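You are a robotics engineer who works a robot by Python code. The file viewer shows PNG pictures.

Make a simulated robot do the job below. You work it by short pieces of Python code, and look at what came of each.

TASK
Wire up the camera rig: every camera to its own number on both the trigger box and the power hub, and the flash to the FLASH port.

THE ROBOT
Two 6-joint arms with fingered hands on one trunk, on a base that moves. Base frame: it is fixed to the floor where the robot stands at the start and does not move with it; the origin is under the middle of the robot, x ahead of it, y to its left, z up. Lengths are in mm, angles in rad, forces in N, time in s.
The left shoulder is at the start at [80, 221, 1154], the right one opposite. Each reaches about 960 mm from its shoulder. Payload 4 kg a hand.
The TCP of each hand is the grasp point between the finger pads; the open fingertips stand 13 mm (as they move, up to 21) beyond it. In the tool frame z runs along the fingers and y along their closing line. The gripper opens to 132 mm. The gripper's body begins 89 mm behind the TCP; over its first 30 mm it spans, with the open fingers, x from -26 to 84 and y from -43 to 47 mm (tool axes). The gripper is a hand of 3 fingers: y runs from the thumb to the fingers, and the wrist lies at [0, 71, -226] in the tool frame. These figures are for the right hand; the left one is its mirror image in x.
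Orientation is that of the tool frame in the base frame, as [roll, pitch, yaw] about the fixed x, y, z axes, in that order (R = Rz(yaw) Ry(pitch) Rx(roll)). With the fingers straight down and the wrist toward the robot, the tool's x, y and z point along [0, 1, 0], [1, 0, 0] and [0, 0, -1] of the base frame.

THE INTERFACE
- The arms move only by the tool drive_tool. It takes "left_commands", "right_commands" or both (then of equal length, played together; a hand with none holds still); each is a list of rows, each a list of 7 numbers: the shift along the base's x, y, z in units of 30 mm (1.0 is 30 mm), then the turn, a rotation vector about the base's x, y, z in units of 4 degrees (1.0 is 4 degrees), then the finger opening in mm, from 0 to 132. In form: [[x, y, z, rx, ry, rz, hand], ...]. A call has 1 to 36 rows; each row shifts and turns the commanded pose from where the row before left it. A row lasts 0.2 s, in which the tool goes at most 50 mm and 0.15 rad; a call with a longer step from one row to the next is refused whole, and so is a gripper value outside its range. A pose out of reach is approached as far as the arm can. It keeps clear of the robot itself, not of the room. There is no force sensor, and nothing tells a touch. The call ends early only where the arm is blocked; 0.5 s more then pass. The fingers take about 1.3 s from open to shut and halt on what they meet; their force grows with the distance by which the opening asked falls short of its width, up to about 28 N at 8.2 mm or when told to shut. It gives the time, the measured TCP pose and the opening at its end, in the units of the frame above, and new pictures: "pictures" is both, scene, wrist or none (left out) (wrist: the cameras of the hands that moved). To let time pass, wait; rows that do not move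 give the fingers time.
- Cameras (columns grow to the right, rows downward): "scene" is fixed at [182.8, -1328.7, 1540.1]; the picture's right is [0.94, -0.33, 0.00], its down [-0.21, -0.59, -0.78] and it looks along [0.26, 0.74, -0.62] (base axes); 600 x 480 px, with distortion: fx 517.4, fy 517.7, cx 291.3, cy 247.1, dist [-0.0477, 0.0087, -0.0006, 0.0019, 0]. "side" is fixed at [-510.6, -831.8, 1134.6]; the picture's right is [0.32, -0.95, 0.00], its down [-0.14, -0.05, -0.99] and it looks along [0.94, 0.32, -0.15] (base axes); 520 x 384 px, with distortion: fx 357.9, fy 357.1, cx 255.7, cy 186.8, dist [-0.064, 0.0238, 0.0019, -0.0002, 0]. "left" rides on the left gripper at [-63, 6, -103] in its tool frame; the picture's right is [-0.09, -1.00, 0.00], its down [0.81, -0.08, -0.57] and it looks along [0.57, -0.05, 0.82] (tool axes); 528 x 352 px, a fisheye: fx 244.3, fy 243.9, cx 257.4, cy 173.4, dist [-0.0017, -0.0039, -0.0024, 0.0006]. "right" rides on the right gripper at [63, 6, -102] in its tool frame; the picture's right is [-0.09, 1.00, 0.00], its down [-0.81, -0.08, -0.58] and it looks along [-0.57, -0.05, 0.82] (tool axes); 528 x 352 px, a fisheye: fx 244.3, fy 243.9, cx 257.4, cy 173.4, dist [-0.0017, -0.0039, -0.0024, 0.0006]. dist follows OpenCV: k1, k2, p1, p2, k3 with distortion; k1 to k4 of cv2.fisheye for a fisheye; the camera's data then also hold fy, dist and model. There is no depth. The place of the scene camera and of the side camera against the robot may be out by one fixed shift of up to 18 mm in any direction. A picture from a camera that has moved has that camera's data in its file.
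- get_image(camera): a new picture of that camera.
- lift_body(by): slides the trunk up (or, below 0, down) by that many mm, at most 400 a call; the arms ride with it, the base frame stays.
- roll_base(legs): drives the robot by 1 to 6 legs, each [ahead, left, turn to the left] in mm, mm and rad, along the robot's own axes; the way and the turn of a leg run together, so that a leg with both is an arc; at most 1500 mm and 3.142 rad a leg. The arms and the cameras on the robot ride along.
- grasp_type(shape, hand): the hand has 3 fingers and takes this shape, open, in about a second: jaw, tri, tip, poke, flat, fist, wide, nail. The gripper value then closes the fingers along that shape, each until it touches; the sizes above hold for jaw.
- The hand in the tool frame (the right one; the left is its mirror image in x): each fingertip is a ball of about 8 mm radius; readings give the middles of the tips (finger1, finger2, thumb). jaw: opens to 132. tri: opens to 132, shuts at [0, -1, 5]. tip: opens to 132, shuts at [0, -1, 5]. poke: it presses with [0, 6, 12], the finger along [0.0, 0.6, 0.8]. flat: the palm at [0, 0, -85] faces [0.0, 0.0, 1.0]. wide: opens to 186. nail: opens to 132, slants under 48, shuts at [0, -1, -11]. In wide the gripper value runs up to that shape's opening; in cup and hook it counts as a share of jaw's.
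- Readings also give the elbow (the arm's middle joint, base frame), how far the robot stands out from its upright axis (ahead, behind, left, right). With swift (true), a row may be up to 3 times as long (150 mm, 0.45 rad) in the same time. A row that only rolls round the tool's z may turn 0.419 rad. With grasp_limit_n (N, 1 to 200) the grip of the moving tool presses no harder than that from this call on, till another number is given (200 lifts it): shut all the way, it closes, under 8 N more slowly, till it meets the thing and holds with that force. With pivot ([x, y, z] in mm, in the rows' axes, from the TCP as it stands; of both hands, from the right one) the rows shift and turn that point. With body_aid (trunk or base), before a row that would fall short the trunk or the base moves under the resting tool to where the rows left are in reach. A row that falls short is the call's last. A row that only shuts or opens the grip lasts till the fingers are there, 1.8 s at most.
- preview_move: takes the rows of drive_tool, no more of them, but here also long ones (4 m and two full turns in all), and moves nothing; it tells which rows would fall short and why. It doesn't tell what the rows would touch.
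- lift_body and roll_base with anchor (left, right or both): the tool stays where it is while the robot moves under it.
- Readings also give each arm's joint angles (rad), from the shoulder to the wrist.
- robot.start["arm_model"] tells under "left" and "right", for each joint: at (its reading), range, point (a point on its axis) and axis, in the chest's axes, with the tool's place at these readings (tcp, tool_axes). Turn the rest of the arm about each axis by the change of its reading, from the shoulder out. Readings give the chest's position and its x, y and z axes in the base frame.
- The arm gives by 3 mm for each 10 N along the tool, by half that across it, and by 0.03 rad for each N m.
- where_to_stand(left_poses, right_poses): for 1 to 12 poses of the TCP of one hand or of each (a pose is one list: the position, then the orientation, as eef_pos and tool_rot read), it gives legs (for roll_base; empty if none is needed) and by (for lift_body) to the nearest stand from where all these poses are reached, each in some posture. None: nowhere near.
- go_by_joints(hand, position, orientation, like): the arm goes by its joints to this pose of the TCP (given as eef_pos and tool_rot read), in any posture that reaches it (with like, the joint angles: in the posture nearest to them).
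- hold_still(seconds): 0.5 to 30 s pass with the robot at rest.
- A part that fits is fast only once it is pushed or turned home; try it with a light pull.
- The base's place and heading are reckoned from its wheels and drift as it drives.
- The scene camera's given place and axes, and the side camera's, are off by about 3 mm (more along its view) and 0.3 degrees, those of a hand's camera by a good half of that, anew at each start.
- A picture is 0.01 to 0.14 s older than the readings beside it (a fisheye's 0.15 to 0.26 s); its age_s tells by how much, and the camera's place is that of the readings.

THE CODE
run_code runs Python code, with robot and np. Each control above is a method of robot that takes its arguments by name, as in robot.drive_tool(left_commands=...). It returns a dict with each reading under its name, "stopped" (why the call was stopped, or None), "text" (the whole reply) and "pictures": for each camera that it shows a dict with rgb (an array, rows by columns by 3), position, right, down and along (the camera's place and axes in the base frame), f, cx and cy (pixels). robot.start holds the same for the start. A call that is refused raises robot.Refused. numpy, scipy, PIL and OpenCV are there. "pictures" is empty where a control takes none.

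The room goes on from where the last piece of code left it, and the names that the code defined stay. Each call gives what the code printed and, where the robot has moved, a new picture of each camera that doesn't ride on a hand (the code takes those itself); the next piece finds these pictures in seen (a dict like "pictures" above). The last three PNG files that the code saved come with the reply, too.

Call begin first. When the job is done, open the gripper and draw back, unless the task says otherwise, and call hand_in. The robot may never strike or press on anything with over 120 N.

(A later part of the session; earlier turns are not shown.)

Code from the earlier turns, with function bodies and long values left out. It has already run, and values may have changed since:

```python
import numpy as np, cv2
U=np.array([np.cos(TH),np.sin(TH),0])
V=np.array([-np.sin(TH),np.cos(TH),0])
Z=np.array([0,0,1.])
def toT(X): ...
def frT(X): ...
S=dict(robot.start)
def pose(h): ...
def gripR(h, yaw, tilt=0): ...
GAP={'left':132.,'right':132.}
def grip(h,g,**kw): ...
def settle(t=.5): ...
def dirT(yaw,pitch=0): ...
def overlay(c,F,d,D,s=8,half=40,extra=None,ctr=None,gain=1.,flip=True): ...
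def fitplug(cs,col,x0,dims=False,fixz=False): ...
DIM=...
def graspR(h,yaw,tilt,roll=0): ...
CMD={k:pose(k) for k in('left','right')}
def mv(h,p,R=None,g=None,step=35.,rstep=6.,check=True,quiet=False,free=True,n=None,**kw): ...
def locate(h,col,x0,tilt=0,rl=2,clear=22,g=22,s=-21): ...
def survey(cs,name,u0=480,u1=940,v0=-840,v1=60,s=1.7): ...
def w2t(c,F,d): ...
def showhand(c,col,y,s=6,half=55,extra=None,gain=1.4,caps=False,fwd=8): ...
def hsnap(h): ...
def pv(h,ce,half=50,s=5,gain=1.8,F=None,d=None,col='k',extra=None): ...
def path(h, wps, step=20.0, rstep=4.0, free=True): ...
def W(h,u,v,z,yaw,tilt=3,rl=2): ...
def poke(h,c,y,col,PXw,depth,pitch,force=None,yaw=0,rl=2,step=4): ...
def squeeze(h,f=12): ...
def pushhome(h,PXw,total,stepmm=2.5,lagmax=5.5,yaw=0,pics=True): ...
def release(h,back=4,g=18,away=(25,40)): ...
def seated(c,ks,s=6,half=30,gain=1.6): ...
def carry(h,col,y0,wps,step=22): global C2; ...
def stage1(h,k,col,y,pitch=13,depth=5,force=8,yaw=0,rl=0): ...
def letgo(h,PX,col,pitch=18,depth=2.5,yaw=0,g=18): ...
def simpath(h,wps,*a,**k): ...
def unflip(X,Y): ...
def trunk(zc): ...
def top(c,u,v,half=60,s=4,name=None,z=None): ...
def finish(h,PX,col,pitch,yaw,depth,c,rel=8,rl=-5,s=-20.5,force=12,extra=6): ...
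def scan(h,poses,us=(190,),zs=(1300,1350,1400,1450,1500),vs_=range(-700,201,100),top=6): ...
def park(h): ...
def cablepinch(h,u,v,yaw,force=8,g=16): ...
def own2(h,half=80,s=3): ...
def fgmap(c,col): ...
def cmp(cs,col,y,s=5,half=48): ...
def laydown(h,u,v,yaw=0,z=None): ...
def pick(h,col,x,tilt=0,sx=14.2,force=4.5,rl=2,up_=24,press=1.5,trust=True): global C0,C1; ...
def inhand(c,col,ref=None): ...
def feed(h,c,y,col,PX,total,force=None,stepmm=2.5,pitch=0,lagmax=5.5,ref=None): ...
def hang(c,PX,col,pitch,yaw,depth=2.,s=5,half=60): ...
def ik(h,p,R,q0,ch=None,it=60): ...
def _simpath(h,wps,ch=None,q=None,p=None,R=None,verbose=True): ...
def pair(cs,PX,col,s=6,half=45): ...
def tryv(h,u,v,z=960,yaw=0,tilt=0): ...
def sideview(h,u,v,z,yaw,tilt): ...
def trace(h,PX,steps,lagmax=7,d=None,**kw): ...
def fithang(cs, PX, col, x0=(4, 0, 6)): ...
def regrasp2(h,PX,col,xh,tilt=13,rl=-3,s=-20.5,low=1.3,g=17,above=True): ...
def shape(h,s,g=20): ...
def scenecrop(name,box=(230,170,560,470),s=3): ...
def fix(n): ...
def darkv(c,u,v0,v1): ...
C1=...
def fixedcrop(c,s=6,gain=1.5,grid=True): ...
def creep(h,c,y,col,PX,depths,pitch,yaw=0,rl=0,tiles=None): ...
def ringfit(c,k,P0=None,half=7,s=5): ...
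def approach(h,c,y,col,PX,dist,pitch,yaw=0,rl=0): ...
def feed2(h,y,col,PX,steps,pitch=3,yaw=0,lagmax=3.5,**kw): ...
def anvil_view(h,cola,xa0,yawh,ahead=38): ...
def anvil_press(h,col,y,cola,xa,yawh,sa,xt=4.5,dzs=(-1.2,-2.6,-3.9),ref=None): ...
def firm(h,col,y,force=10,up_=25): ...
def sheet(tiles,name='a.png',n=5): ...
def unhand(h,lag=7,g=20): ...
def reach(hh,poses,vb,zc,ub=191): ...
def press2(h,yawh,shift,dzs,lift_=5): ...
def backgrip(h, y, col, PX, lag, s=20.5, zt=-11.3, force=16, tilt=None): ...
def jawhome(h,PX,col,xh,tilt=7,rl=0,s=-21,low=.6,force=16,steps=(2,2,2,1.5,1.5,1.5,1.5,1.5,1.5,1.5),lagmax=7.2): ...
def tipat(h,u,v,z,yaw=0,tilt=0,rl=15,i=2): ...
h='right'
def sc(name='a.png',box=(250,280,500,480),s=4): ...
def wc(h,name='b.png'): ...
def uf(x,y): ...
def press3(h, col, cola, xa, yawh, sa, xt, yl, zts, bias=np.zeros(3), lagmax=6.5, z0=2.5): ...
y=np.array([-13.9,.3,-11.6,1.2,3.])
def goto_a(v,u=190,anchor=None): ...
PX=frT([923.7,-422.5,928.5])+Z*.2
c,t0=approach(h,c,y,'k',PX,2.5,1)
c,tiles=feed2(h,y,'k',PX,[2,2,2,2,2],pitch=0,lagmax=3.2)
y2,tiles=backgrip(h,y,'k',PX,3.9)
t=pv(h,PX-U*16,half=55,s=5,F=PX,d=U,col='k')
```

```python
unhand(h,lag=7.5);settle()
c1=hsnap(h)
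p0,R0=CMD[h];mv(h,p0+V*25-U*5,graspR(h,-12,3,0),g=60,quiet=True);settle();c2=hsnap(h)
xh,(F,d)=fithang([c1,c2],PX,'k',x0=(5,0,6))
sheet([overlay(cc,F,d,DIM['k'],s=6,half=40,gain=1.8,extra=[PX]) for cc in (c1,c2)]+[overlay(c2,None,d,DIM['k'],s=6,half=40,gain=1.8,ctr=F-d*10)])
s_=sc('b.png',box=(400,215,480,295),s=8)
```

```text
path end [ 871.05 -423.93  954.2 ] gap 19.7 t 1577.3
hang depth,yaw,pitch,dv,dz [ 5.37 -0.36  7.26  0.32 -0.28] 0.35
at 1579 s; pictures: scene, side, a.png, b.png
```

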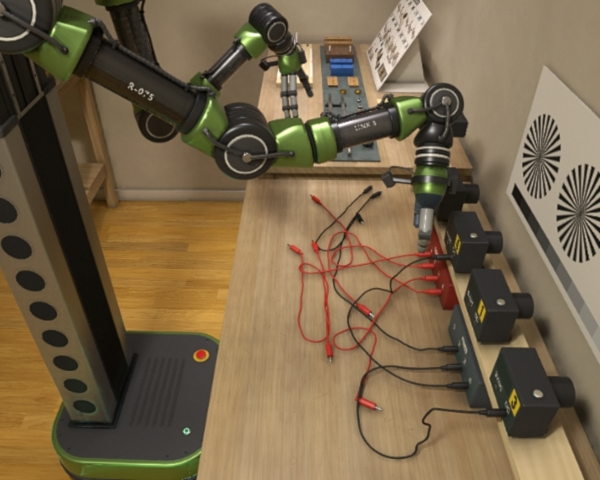

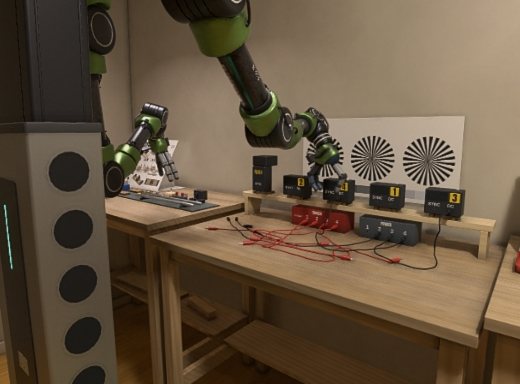

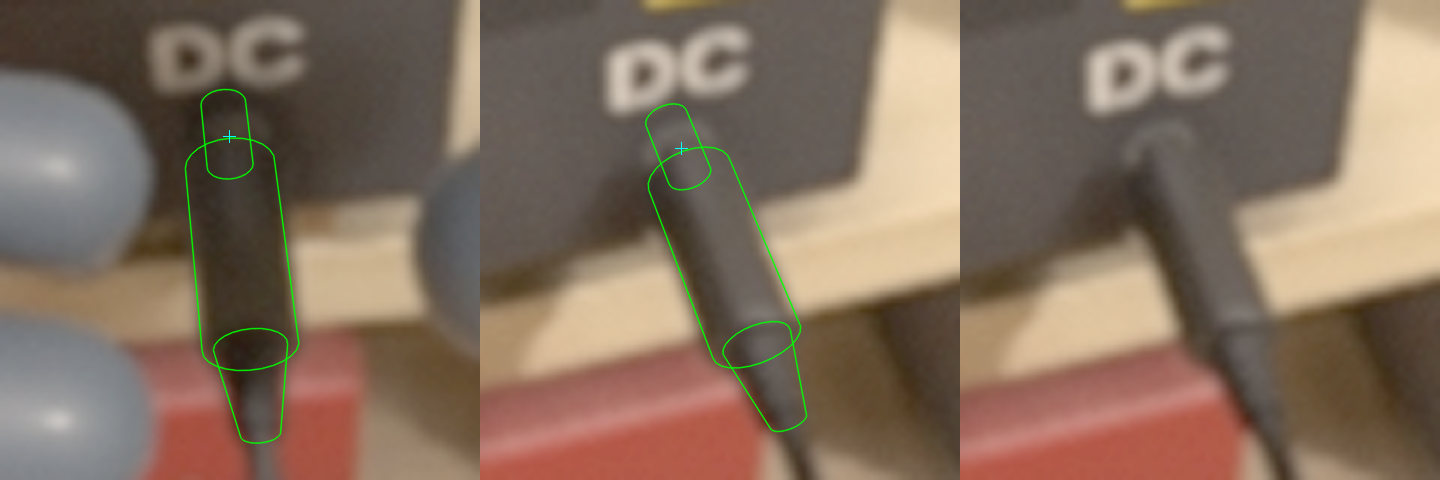

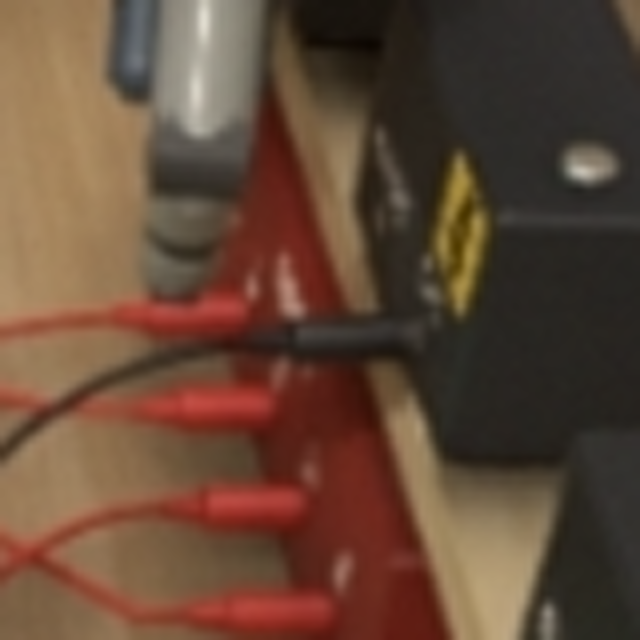

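```python
mv(h,PX-U*45+Z*45,graspR(h,0,7,0),quiet=True)
shape(h,'jaw')
lag,tiles=jawhome(h,PX,'k',[5.4,0,6.5],tilt=5);sheet(tiles)
```

```text
path end [ 898.35 -421.79  929.7 ] gap 19.6 t 1586.1
  regrasp err [ 0.51  1.05 -0.64] cmd-pose [-0.77 -0.61 -0.18]
  gap 5.1 [[12.2, 9.2, 4.8], [-11.5, 11.4, 5.6], [-0.2, -11.9, 4.5]]
  cmd -23.6 tcp -25.9 lag [2.3 2.2 1.5] gap 4.9
  cmd -21.6 tcp -25.5 lag [3.9 2.3 1.4] gap 4.9
  cmd -19.6 tcp -24.9 lag [5.4 2.7 0.8] gap 4.9
  cmd -18.1 tcp -22.2 lag [4.1 1.8 1.2] gap 4.9
  cmd -16.6 tcp -19.3 lag [2.8 0.9 2.6] gap 4.9
  cmd -15.1 tcp -19.3 lag [4.2 1.  2.6] gap 4.9
  cmd -13.6 tcp -18.7 lag [5.2 1.1 2.7] gap 4.9
  cmd -12.1 tcp -19.0 lag [7.  1.4 0.9] gap 4.9
  cmd -10.6 tcp -18.2 lag [7.6 1.2 0.8] gap 5.0
  gap 5.0 [[12.2, 9.2, 4.8], [-11.5, 11.4, 5.6], [-0.2, -11.9, 4.5]]
at 1598 s; pictures: scene, side, a.png
```

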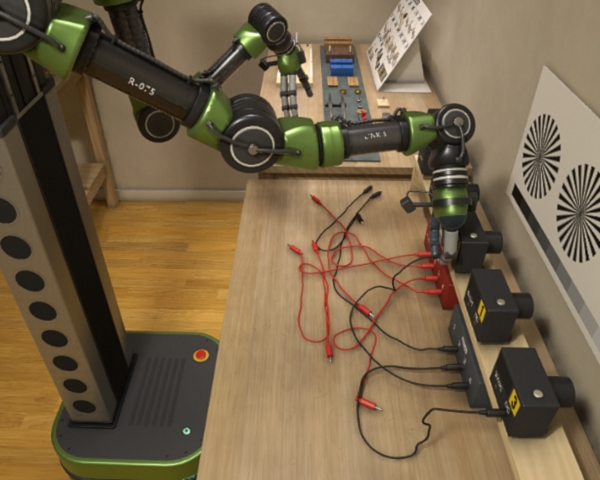

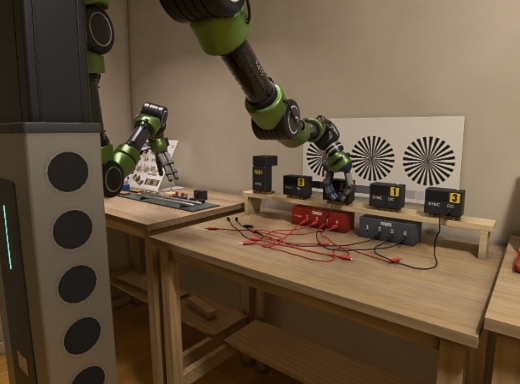

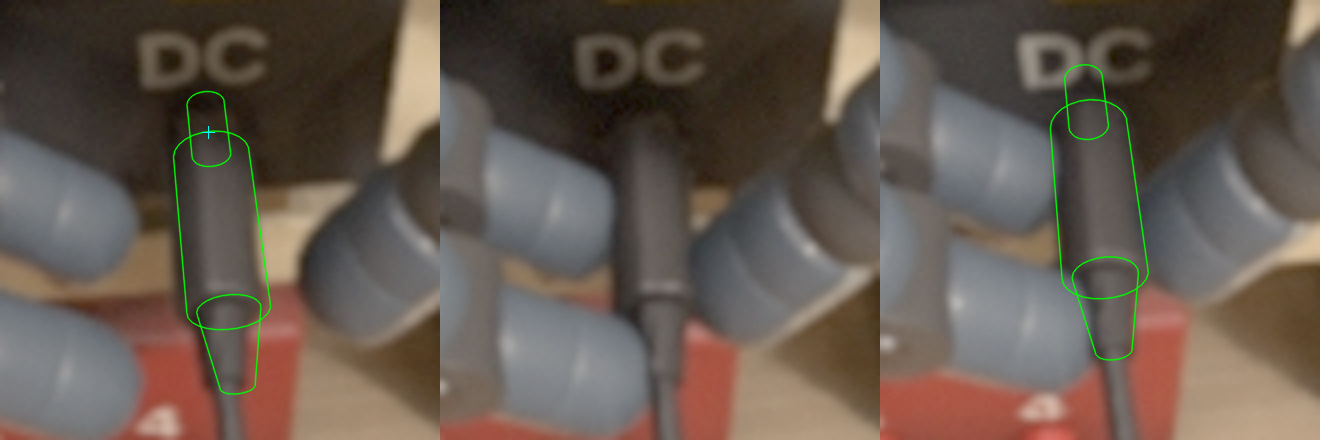

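```python
unhand(h);settle();c=hsnap(h);t=seated(c,['D4'])
mv(h,frT([800,-470,960]),gripR(h,0,5),quiet=True);shape(h,'nail',132)
cs=[]
tryv(h,770,-470,900,0,0);tryv(h,760,-600,900,0,0);tryv(h,680,-560,900,0,0);tryv(h,700,-420,900,0,0)
survey(cs,'a.png',u0=560,u1=930,v0=-780,v1=-280,s=2.6);sheet(t,'b.png')
```

```text
path end [ 875.66 -421.99  968.5 ] gap 19.4 t 1604.0
at 1614 s; pictures: scene, side, a.png, b.png
```

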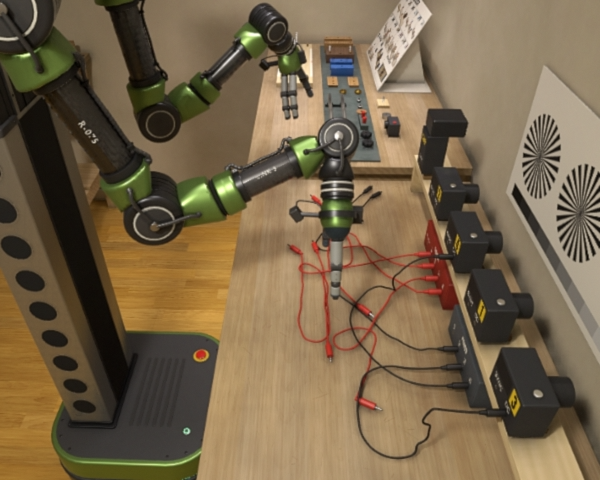

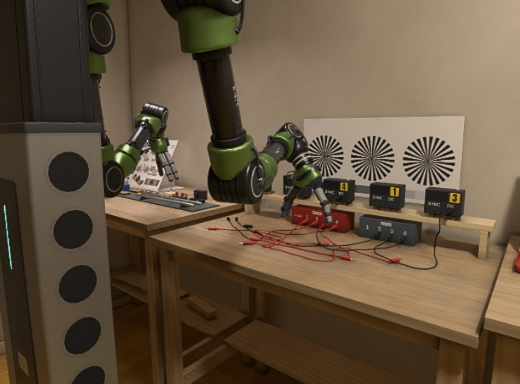

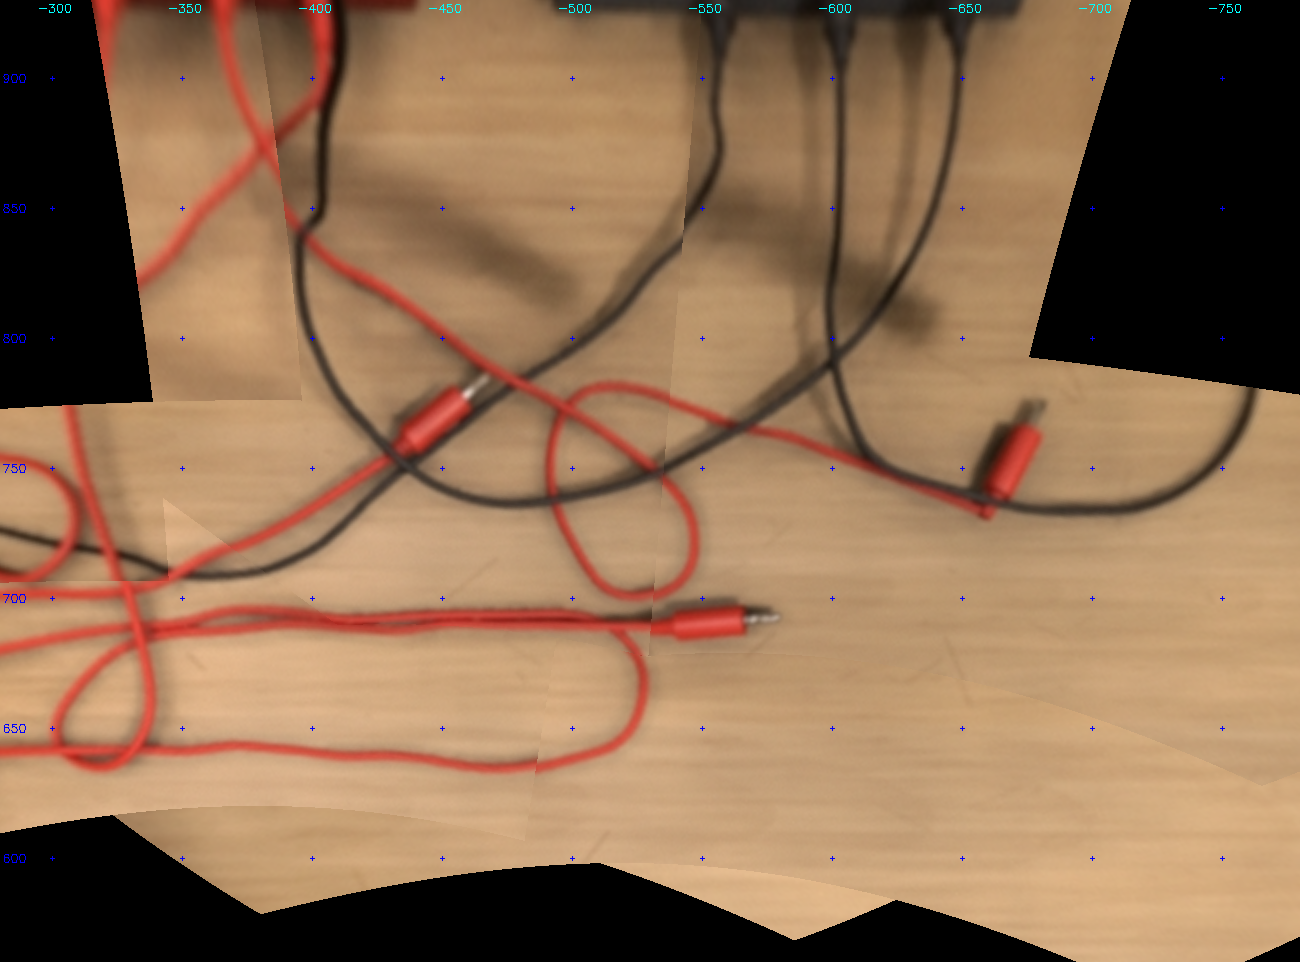

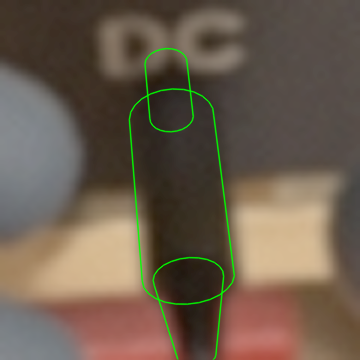

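```python
mv(h,frT([680,-500,930]),gripR(h,0,5),g=18,quiet=True)
for vb in (-400,-430,-460): print(vb,reach('right',[(752,-670,800,-27,0,2),(690,-562,808,10,0,1),(690,-562,808,-5,0,1),(880,-718,920,0,3,0)],vb,1400,165))
r=goto_a(-425,165)
x,t=locate(h,'r',[765,-676,-27],g=18,s=-15,clear=20)
c=hsnap(h);sheet([t,cv2.resize(top(c,750,-665,half=45,s=4),(360,360))])
```

```text
-400 [0.18, 0.3, 0.15, 0.43]
-430 [0.15, 0.26, 0.12, 0.4]
-460 [0.12, 0.23, 0.1, 0.37]
base None [ 171.41 -422.5 ] -0.6567341993535412 [ 675.   -668.02  931.9 ] [632.4  -24.35 988.2 ] 1398.6
plug [ 762.05 -672.56  806.7   -27.84   -0.07] 0.63
at 1621 s; pictures: scene, side, a.png
```

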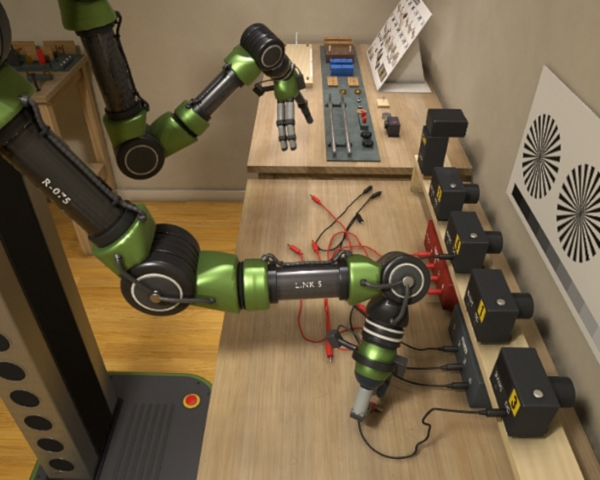

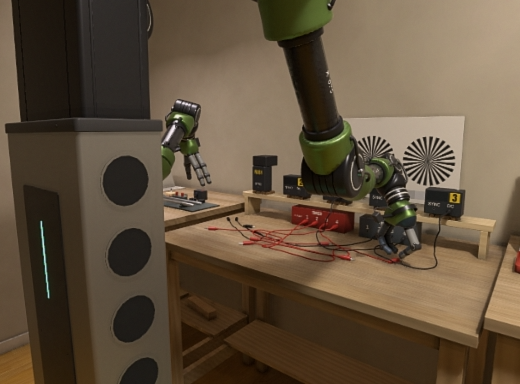

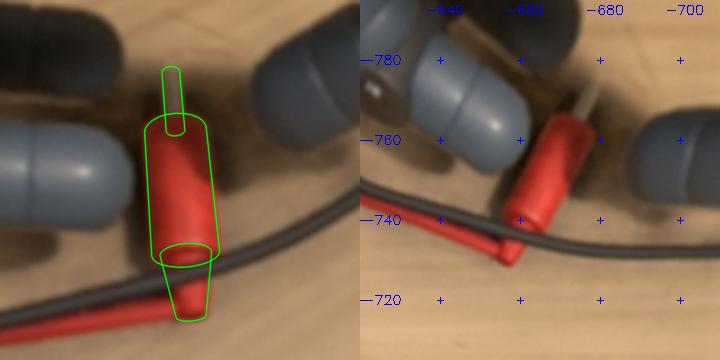

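```python
y=pick(h,'r',x,sx=13.8,up_=8)
```

```text
right at [ 750.01 -664.93  798.2 ] err [0.11 0.02 1.82] [-0.22 -0.01  0.11] gap 18.2 t 1622.5
[[11.7, 16.6, -10.9], [-11.7, 17.2, -10.7], [0.5, -17.7, -11.4]]
before closing [-13.11  -0.2   -7.66  -1.06   0.46] 0.73
in hand [-13.14  -0.12  -7.23   0.26   4.62] 0.74 7.3
at 1625 s; pictures: scene, side, a.png
```

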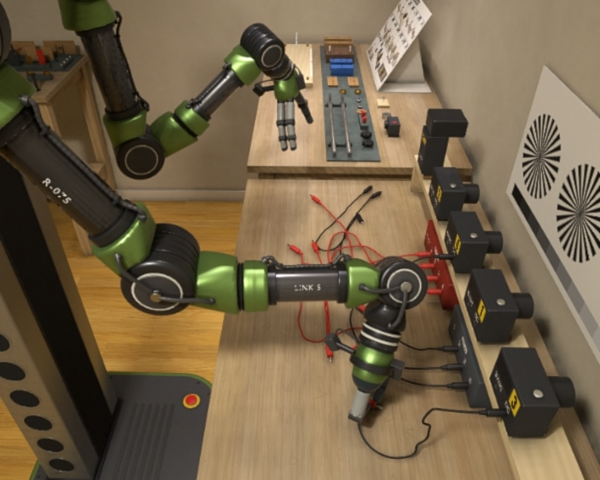

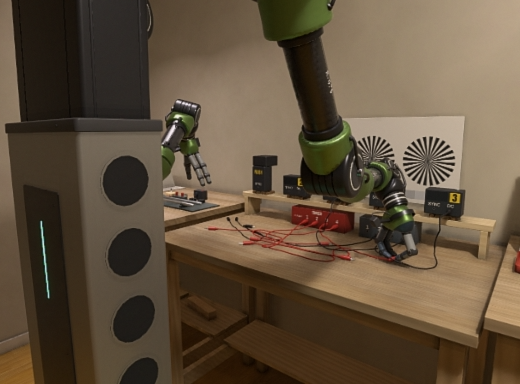

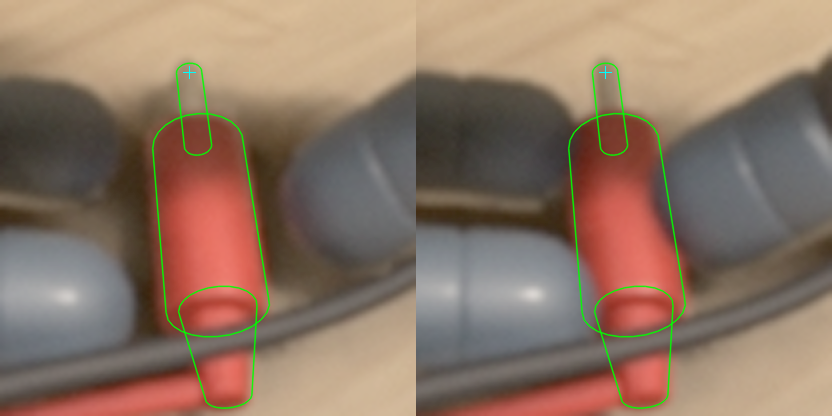

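```python
y=np.array([-13.2,-.1,-7.7,.2,1.5]);REF=(C1,y)
p0,R0=CMD[h];d=dirT(-28)
path(h,[(p0+d*24,R0),(p0+d*30+Z*14,R0),(p0+d*25+V*20+Z*28,graspR(h,-10,0,1))],step=6);settle();c=wc(h)
y1=inhand(c,'r');sheet([showhand(c,'r',y,s=4,half=60),fixedcrop(c,s=4)])
```

```text
path end [ 771.79 -656.1   832.6 ] gap 7.2 t 1627.9
in hand [-13.85  -0.2   -8.08  -0.01  -2.77] 0.49 gap 7.2
at 1628 s; pictures: scene, side, b.png, a.png
```

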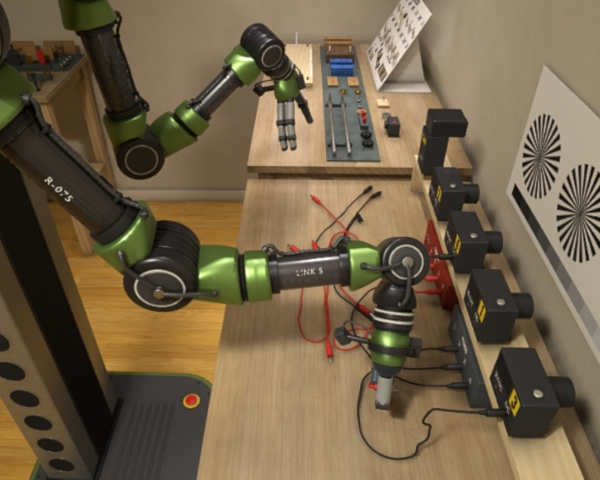

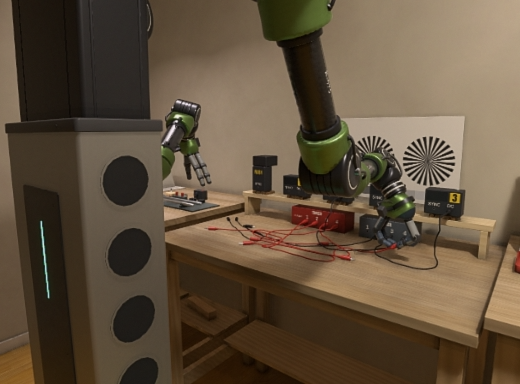

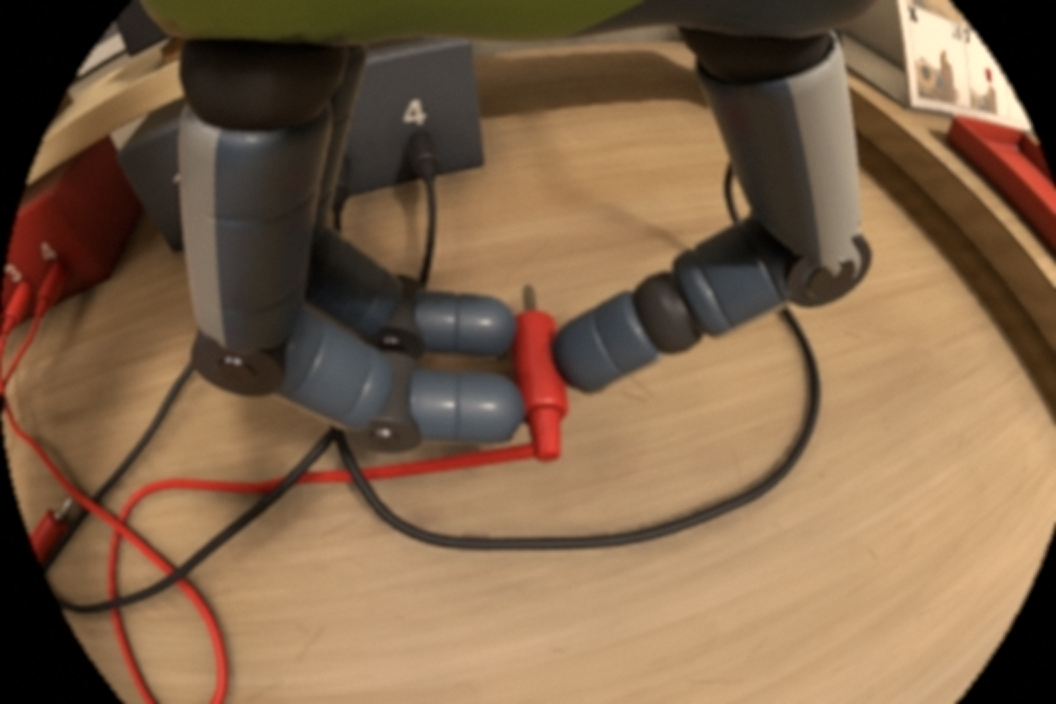

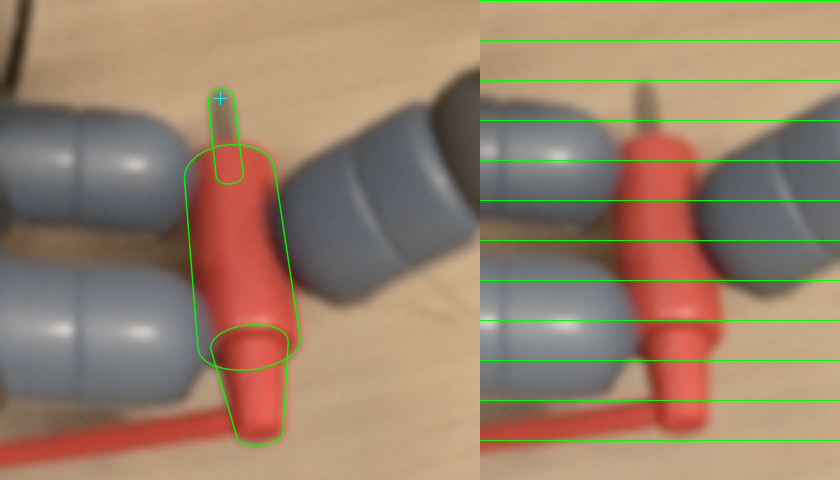

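```python
c0=c
mv(h,frT([785,-745,830]),graspR(h,-30,0,1),step=10,quiet=True);settle();c=hsnap(h)
a=top(c0,755,-740,half=50,s=6,z=803.5);b=top(c,755,-740,half=50,s=6,z=803.5)
sheet([a,b]);print(inhand(c,'r'))
```

```text
in hand [-12.85   0.02  -7.45   0.22   1.5 ] 0.57 gap 7.2
[-12.85   0.02  -7.45   0.22   1.5 ]
at 1631 s; pictures: scene, side, a.png
```

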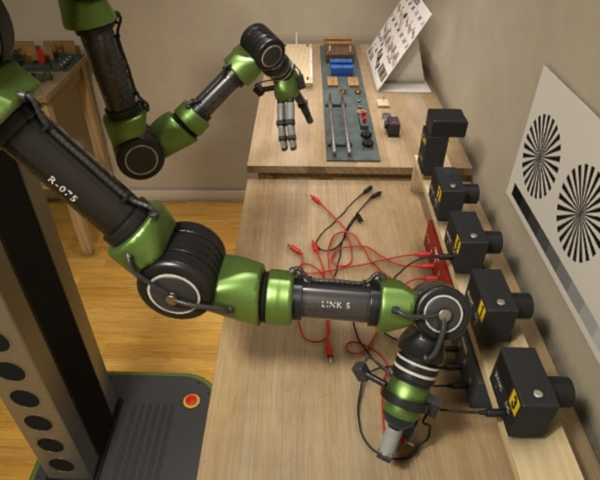

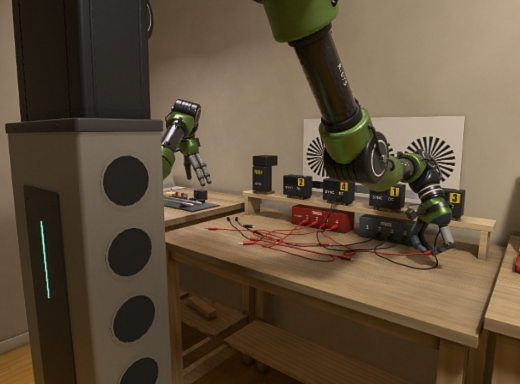

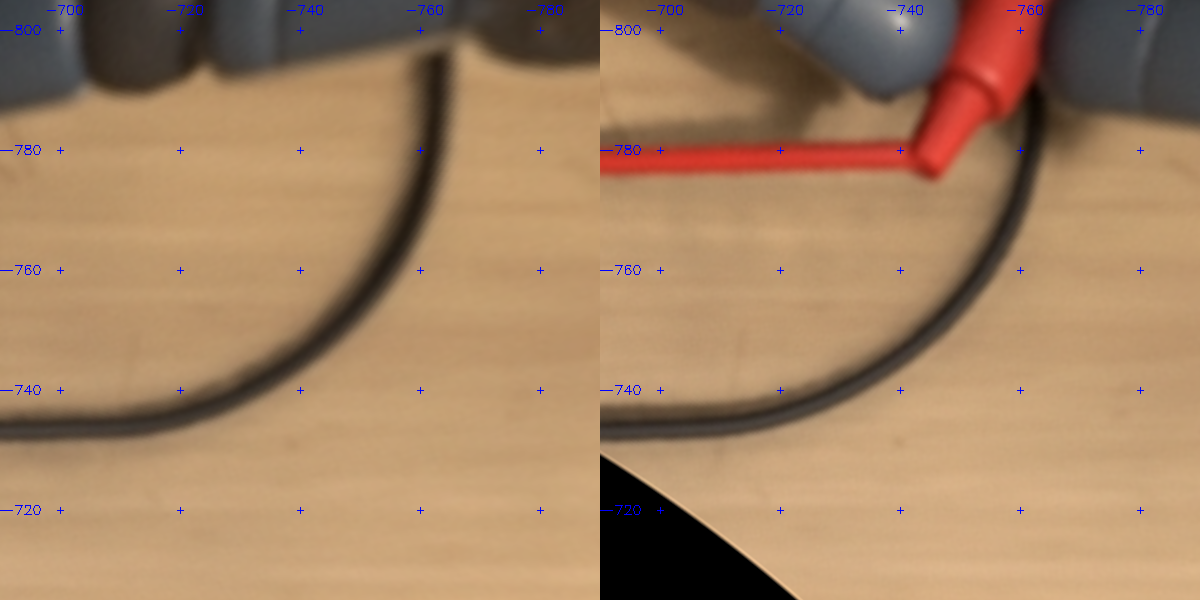

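```python
def cpress(h,col,u,v,yaw,yl=0,zt0=-7.7,zend=-11.6,dc=3.8,lagmax=6.5,rl=2):
    A_=frT([u,v,801.3+dc+DIM[col]['rb']]);R=graspR(h,yaw,0,rl);p=A_-R@np.array([0,yl,zt0])
    path(h,[(p+Z*14,R),(p+Z*2.5,R)],step=8,free=False);settle()
    e=pose(h)[0]-p-Z*2.5;c=hsnap(h);e=(e+c['tcp']-p-Z*2.5)/2;print('  hover err',toT(e));cor=-e*np.array([.8,.8,0]);tiles=[fixedcrop(c,s=4)]
    mv(h,p+cor,R,step=2,free=False,quiet=True);mv(h,p+cor-Z*1,R,step=2,free=False,quiet=True,grasp_limit_n=1);dz=-1
    while dz>-9.5:
        dz-=1.3
        mv(h,p+cor+Z*dz,R,step=1.5,free=False,quiet=True);settle(.5);c=hsnap(h);zt=c['tcp'][2]-A_[2]
        print('  cmd %.1f zt %.1f'%(zt0+dz,zt),toT(c['tcp']-p)[:2],S[h+'_finger_gap']);tiles.append(fixedcrop(c,s=4))
        if zt<zend or zt-(zt0+dz)>lagmax: break
    return tiles
tiles=cpress(h,'r',760,-753.3,-33.5)
sheet(tiles[:1]+tiles[1:][-4:])
```

```text
path end [ 759.67 -752.32  805.2 ] gap 7.2 t 1632.9
  hover err [-0.15  0.63 -0.78]
  cmd -10.0 zt -10.0 [1.05 0.6 ] 7.0
  cmd -11.3 zt -11.7 [-0.23 -0.73] 7.0
at 1637 s; pictures: scene, side, a.png
```

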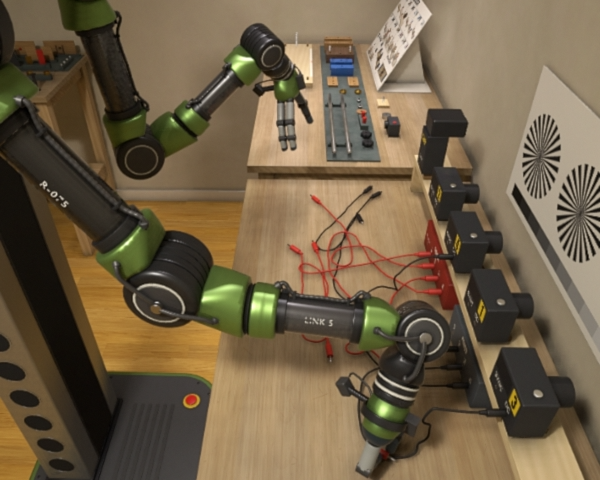

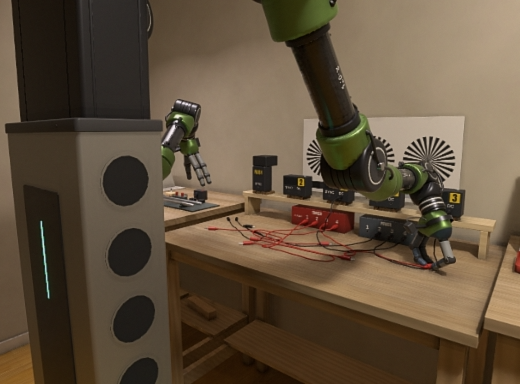

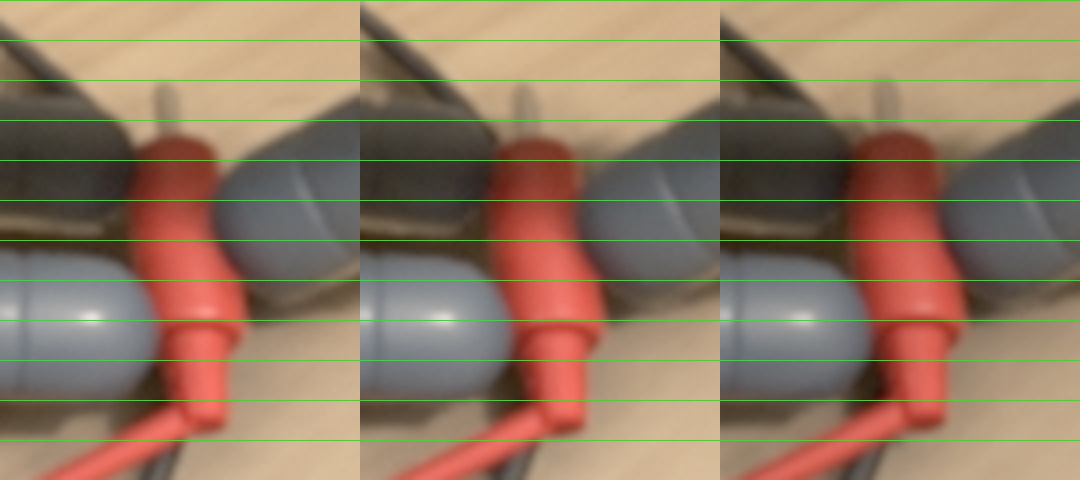

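```python
t0=tiles[-1]
grip(h,12,grasp_limit_n=200);settle(.7);c=hsnap(h);t1=fixedcrop(c,s=4);print(S[h+'_finger_gap'],S[h+'_fingertips'],toT(c['tcp']))
sheet([t0,t1])
```

```text
11.3 [[12.7, 14.0, -9.4], [-11.8, 13.4, -10.4], [-0.5, -15.1, -11.7]] [ 761.05 -753.82  799.1 ]
at 1639 s; pictures: scene, side, a.png
```

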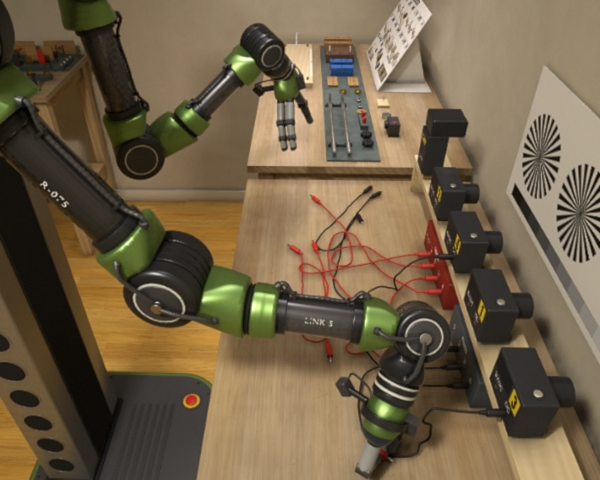

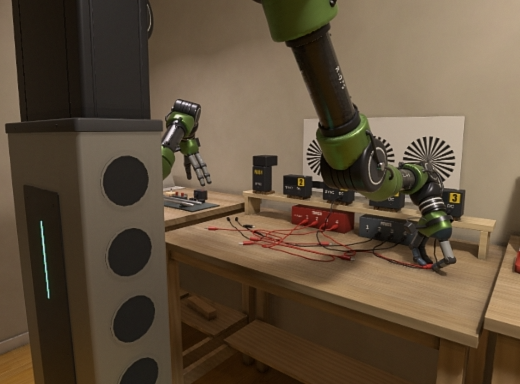

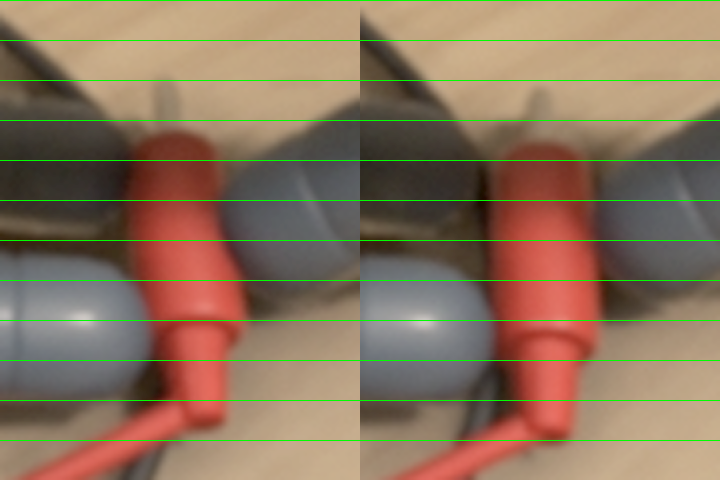

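```python
p0,R0=CMD[h];d=dirT(-33.5)
path(h,[(p0+Z*3,R0),(p0+Z*3-d*1.8,R0),(p0-Z*2-d*1.8,R0)],step=3,free=False);settle()
C0=hsnap(h);t0=fixedcrop(C0,s=4)
x0,(F,dd,D),e=fitplug([C0],'r',[771,-761,C0['tcp'][2]+7.7,-35,0],fixz=True);y0=w2t(C0,F,dd);print(y0,e,toT(C0['tcp']))
grip(h,0,grasp_limit_n=4.5);p0,R0=CMD[h];mv(h,p0+Z*14,R0,step=6,quiet=True);settle();C1=hsnap(h);print(S[h+'_finger_gap'],S[h+'_fingertips'])
sheet([t0,fixedcrop(C1,s=4)]);c=wc(h)
```

```text
path end [ 758.86 -751.88  799.7 ] gap 11.6 t 1640.3
[-11.58  -3.2   -7.79 -11.81  -0.27] 0.5944493289850544 [ 758.65 -752.02  799.03]
8.1 [[12.3, 10.5, -11.1], [-11.7, 8.6, -11.2], [-0.2, -14.3, -11.4]]
at 1643 s; pictures: scene, side, a.png, b.png
```

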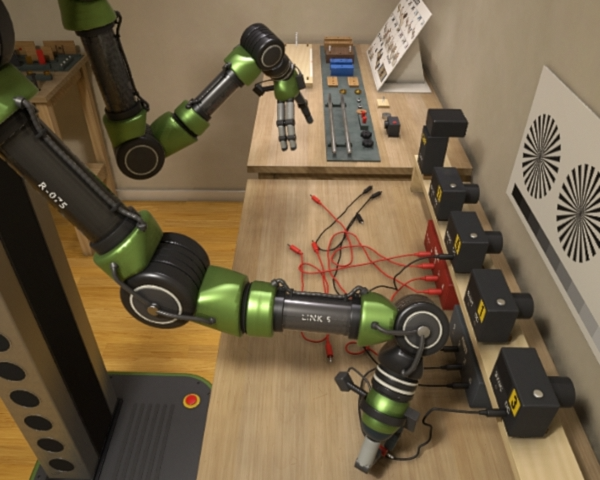

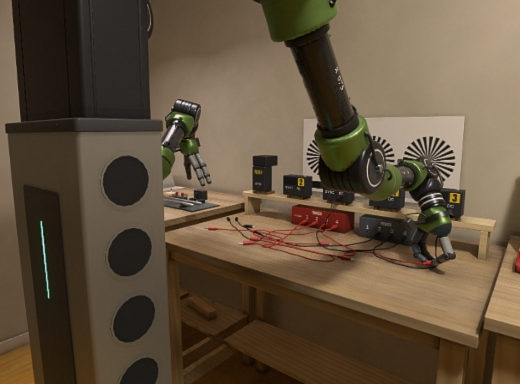

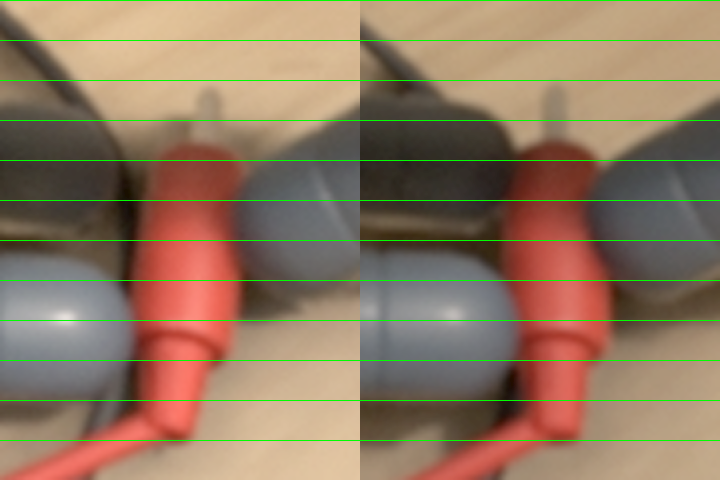

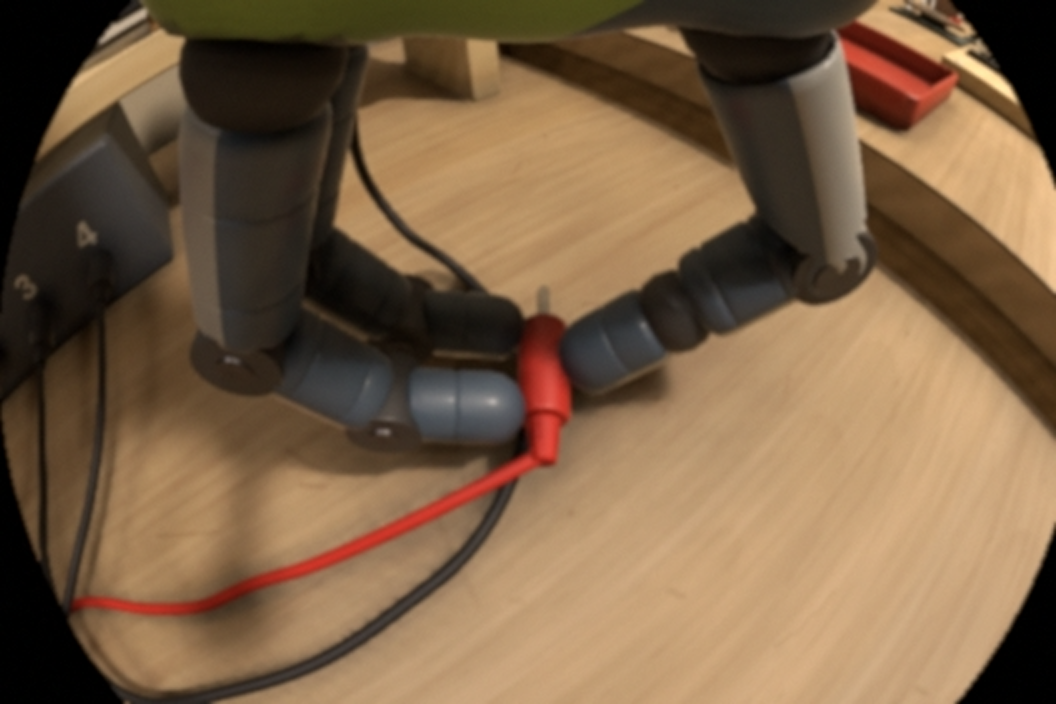

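```python
laydown(h,785,-715,-25)
GAP[h]=18.
x,t=locate(h,'r',[796,-721,-29],g=18,s=-15,clear=14)
settle(2);x,t=locate(h,'r',[x[0],x[1],x[3]],g=18,s=-15,clear=14)
c=hsnap(h);sheet([t,cv2.resize(top(c,780,-710,half=45,s=4),(360,360))])
```

```text
path end [ 785.45 -714.32  799.8 ] gap 8.1 t 1645.2
plug [ 794.97 -723.46  806.71  -31.45   -0.17] 0.48
plug [ 794.97 -723.61  806.69  -31.47   -0.16] 0.48
at 1653 s; pictures: scene, side, a.png
```

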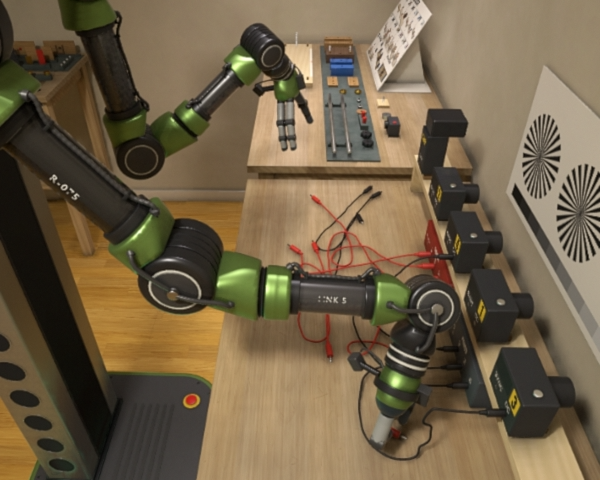

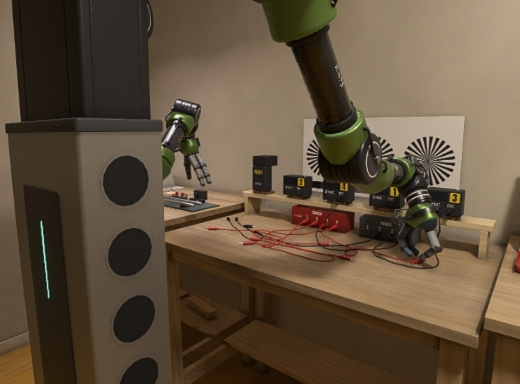

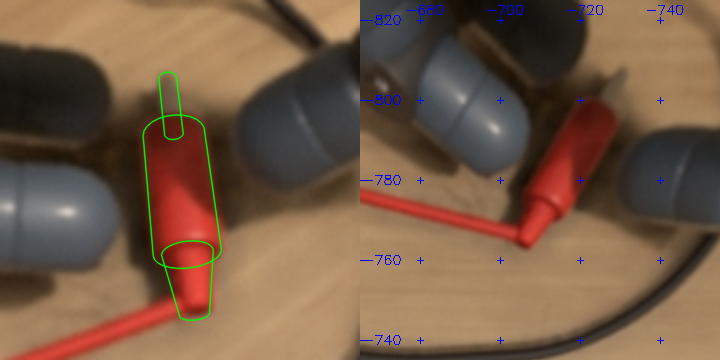

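```python
y=pick(h,'r',x,sx=14.5);REF=(C1,y)
if S[h+'_finger_gap']>5:
    path(h,[W(h,770,-680,845,-10,0,1),W(h,735,-590,850,5,0,1)],step=10)
    xa,t,c=anvil_view(h,'r',[690,-563,-88],8)
    sheet([t,fixedcrop(c,s=4),fixedcrop(C1,s=4)],'b.png');s_=sc('c.png',box=(260,280,460,460),s=4)
```

```text
right at [ 782.34 -716.56  798.7 ] err [-0.38 -1.67  2.32] [-0.23  0.21 -0.22] gap 17.5 t 1654.1
[[12.1, 16.9, -11.9], [-12.5, 17.4, -11.7], [0.2, -17.9, -11.9]]
before closing [-14.42  -0.    -7.71  -0.21   0.28] 0.55
in hand [-14.13  -0.44  -7.35  -1.51   3.51] 0.56 8.0
path end [ 734.59 -589.53  851.3 ] gap 8.0 t 1660.4
anvil [ 690.31 -564.49  807.12  -85.52   -0.01] 0.27 gap 8.0
at 1662 s; pictures: scene, side, a.png, b.png, c.png
```

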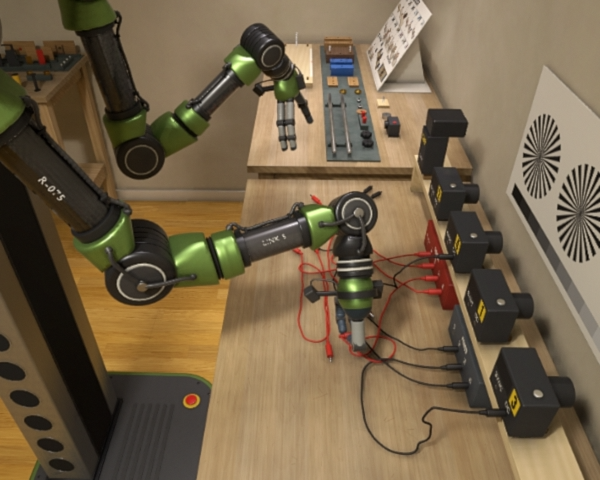

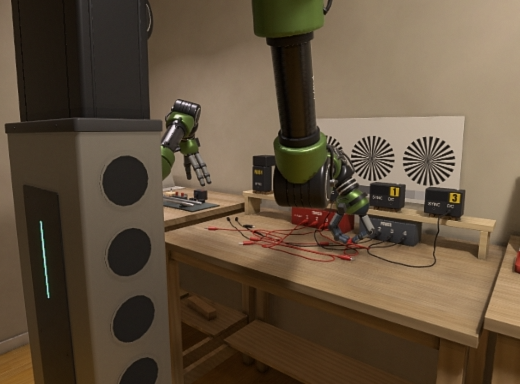

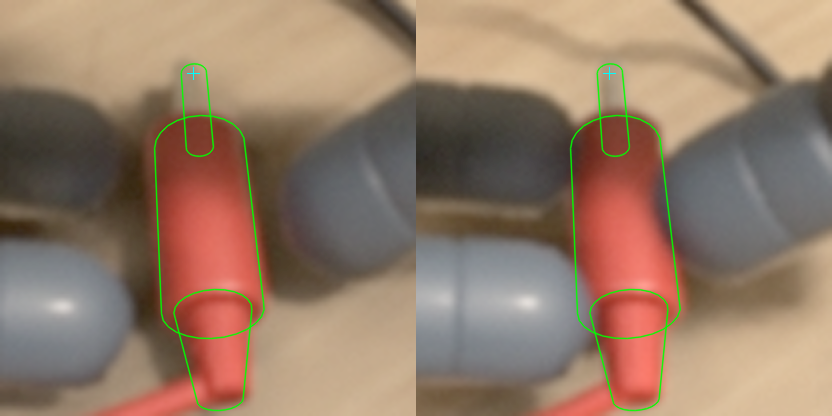

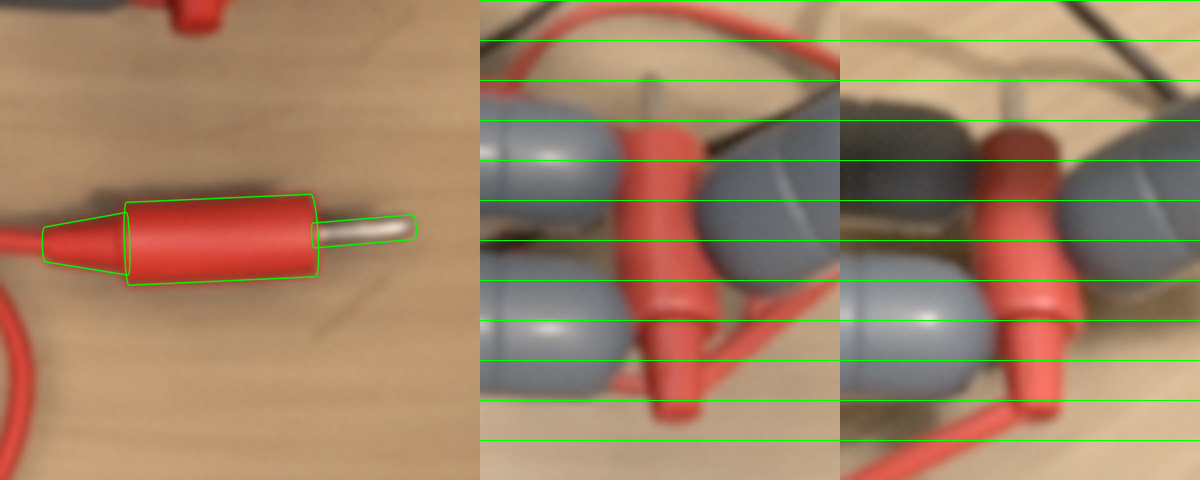

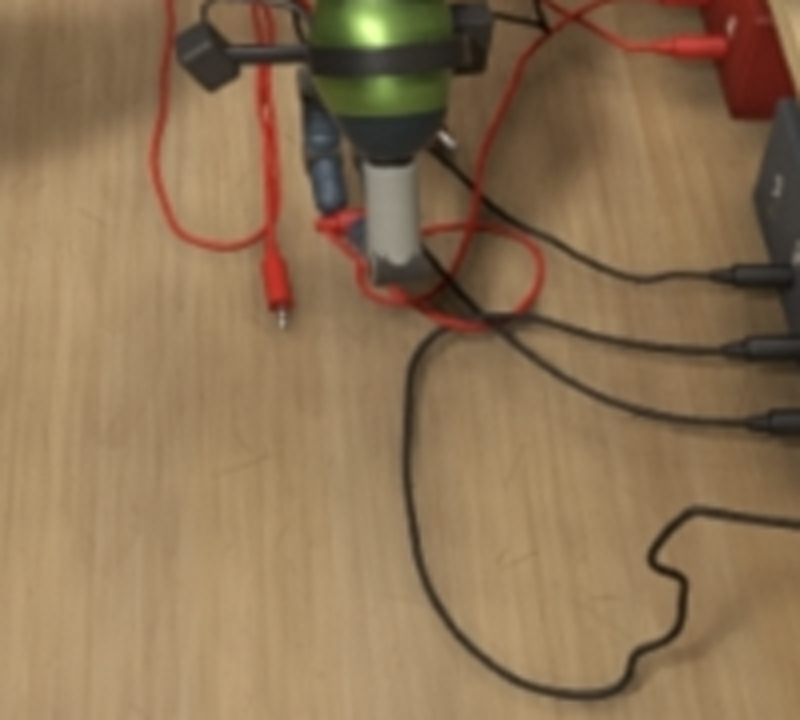

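```python
tiles=press3(h,'r','r',xa,xa[3]+93,-3.5,0,0,(-7.7,-11.3))
sheet(tiles[:1]+tiles[1:][-4:])
```

```text
path end [ 688.62 -561.3   814.6 ] gap 8.0 t 1664.3
  hover err [-1.5  -0.48  1.  ]
  cmd -8.9 zt -8.3 7.1
  cmd -10.1 zt -9.0 7.2
  cmd -11.3 zt -9.1 7.3
  cmd -12.5 zt -11.5 7.1
at 1670 s; pictures: scene, side, a.png
```

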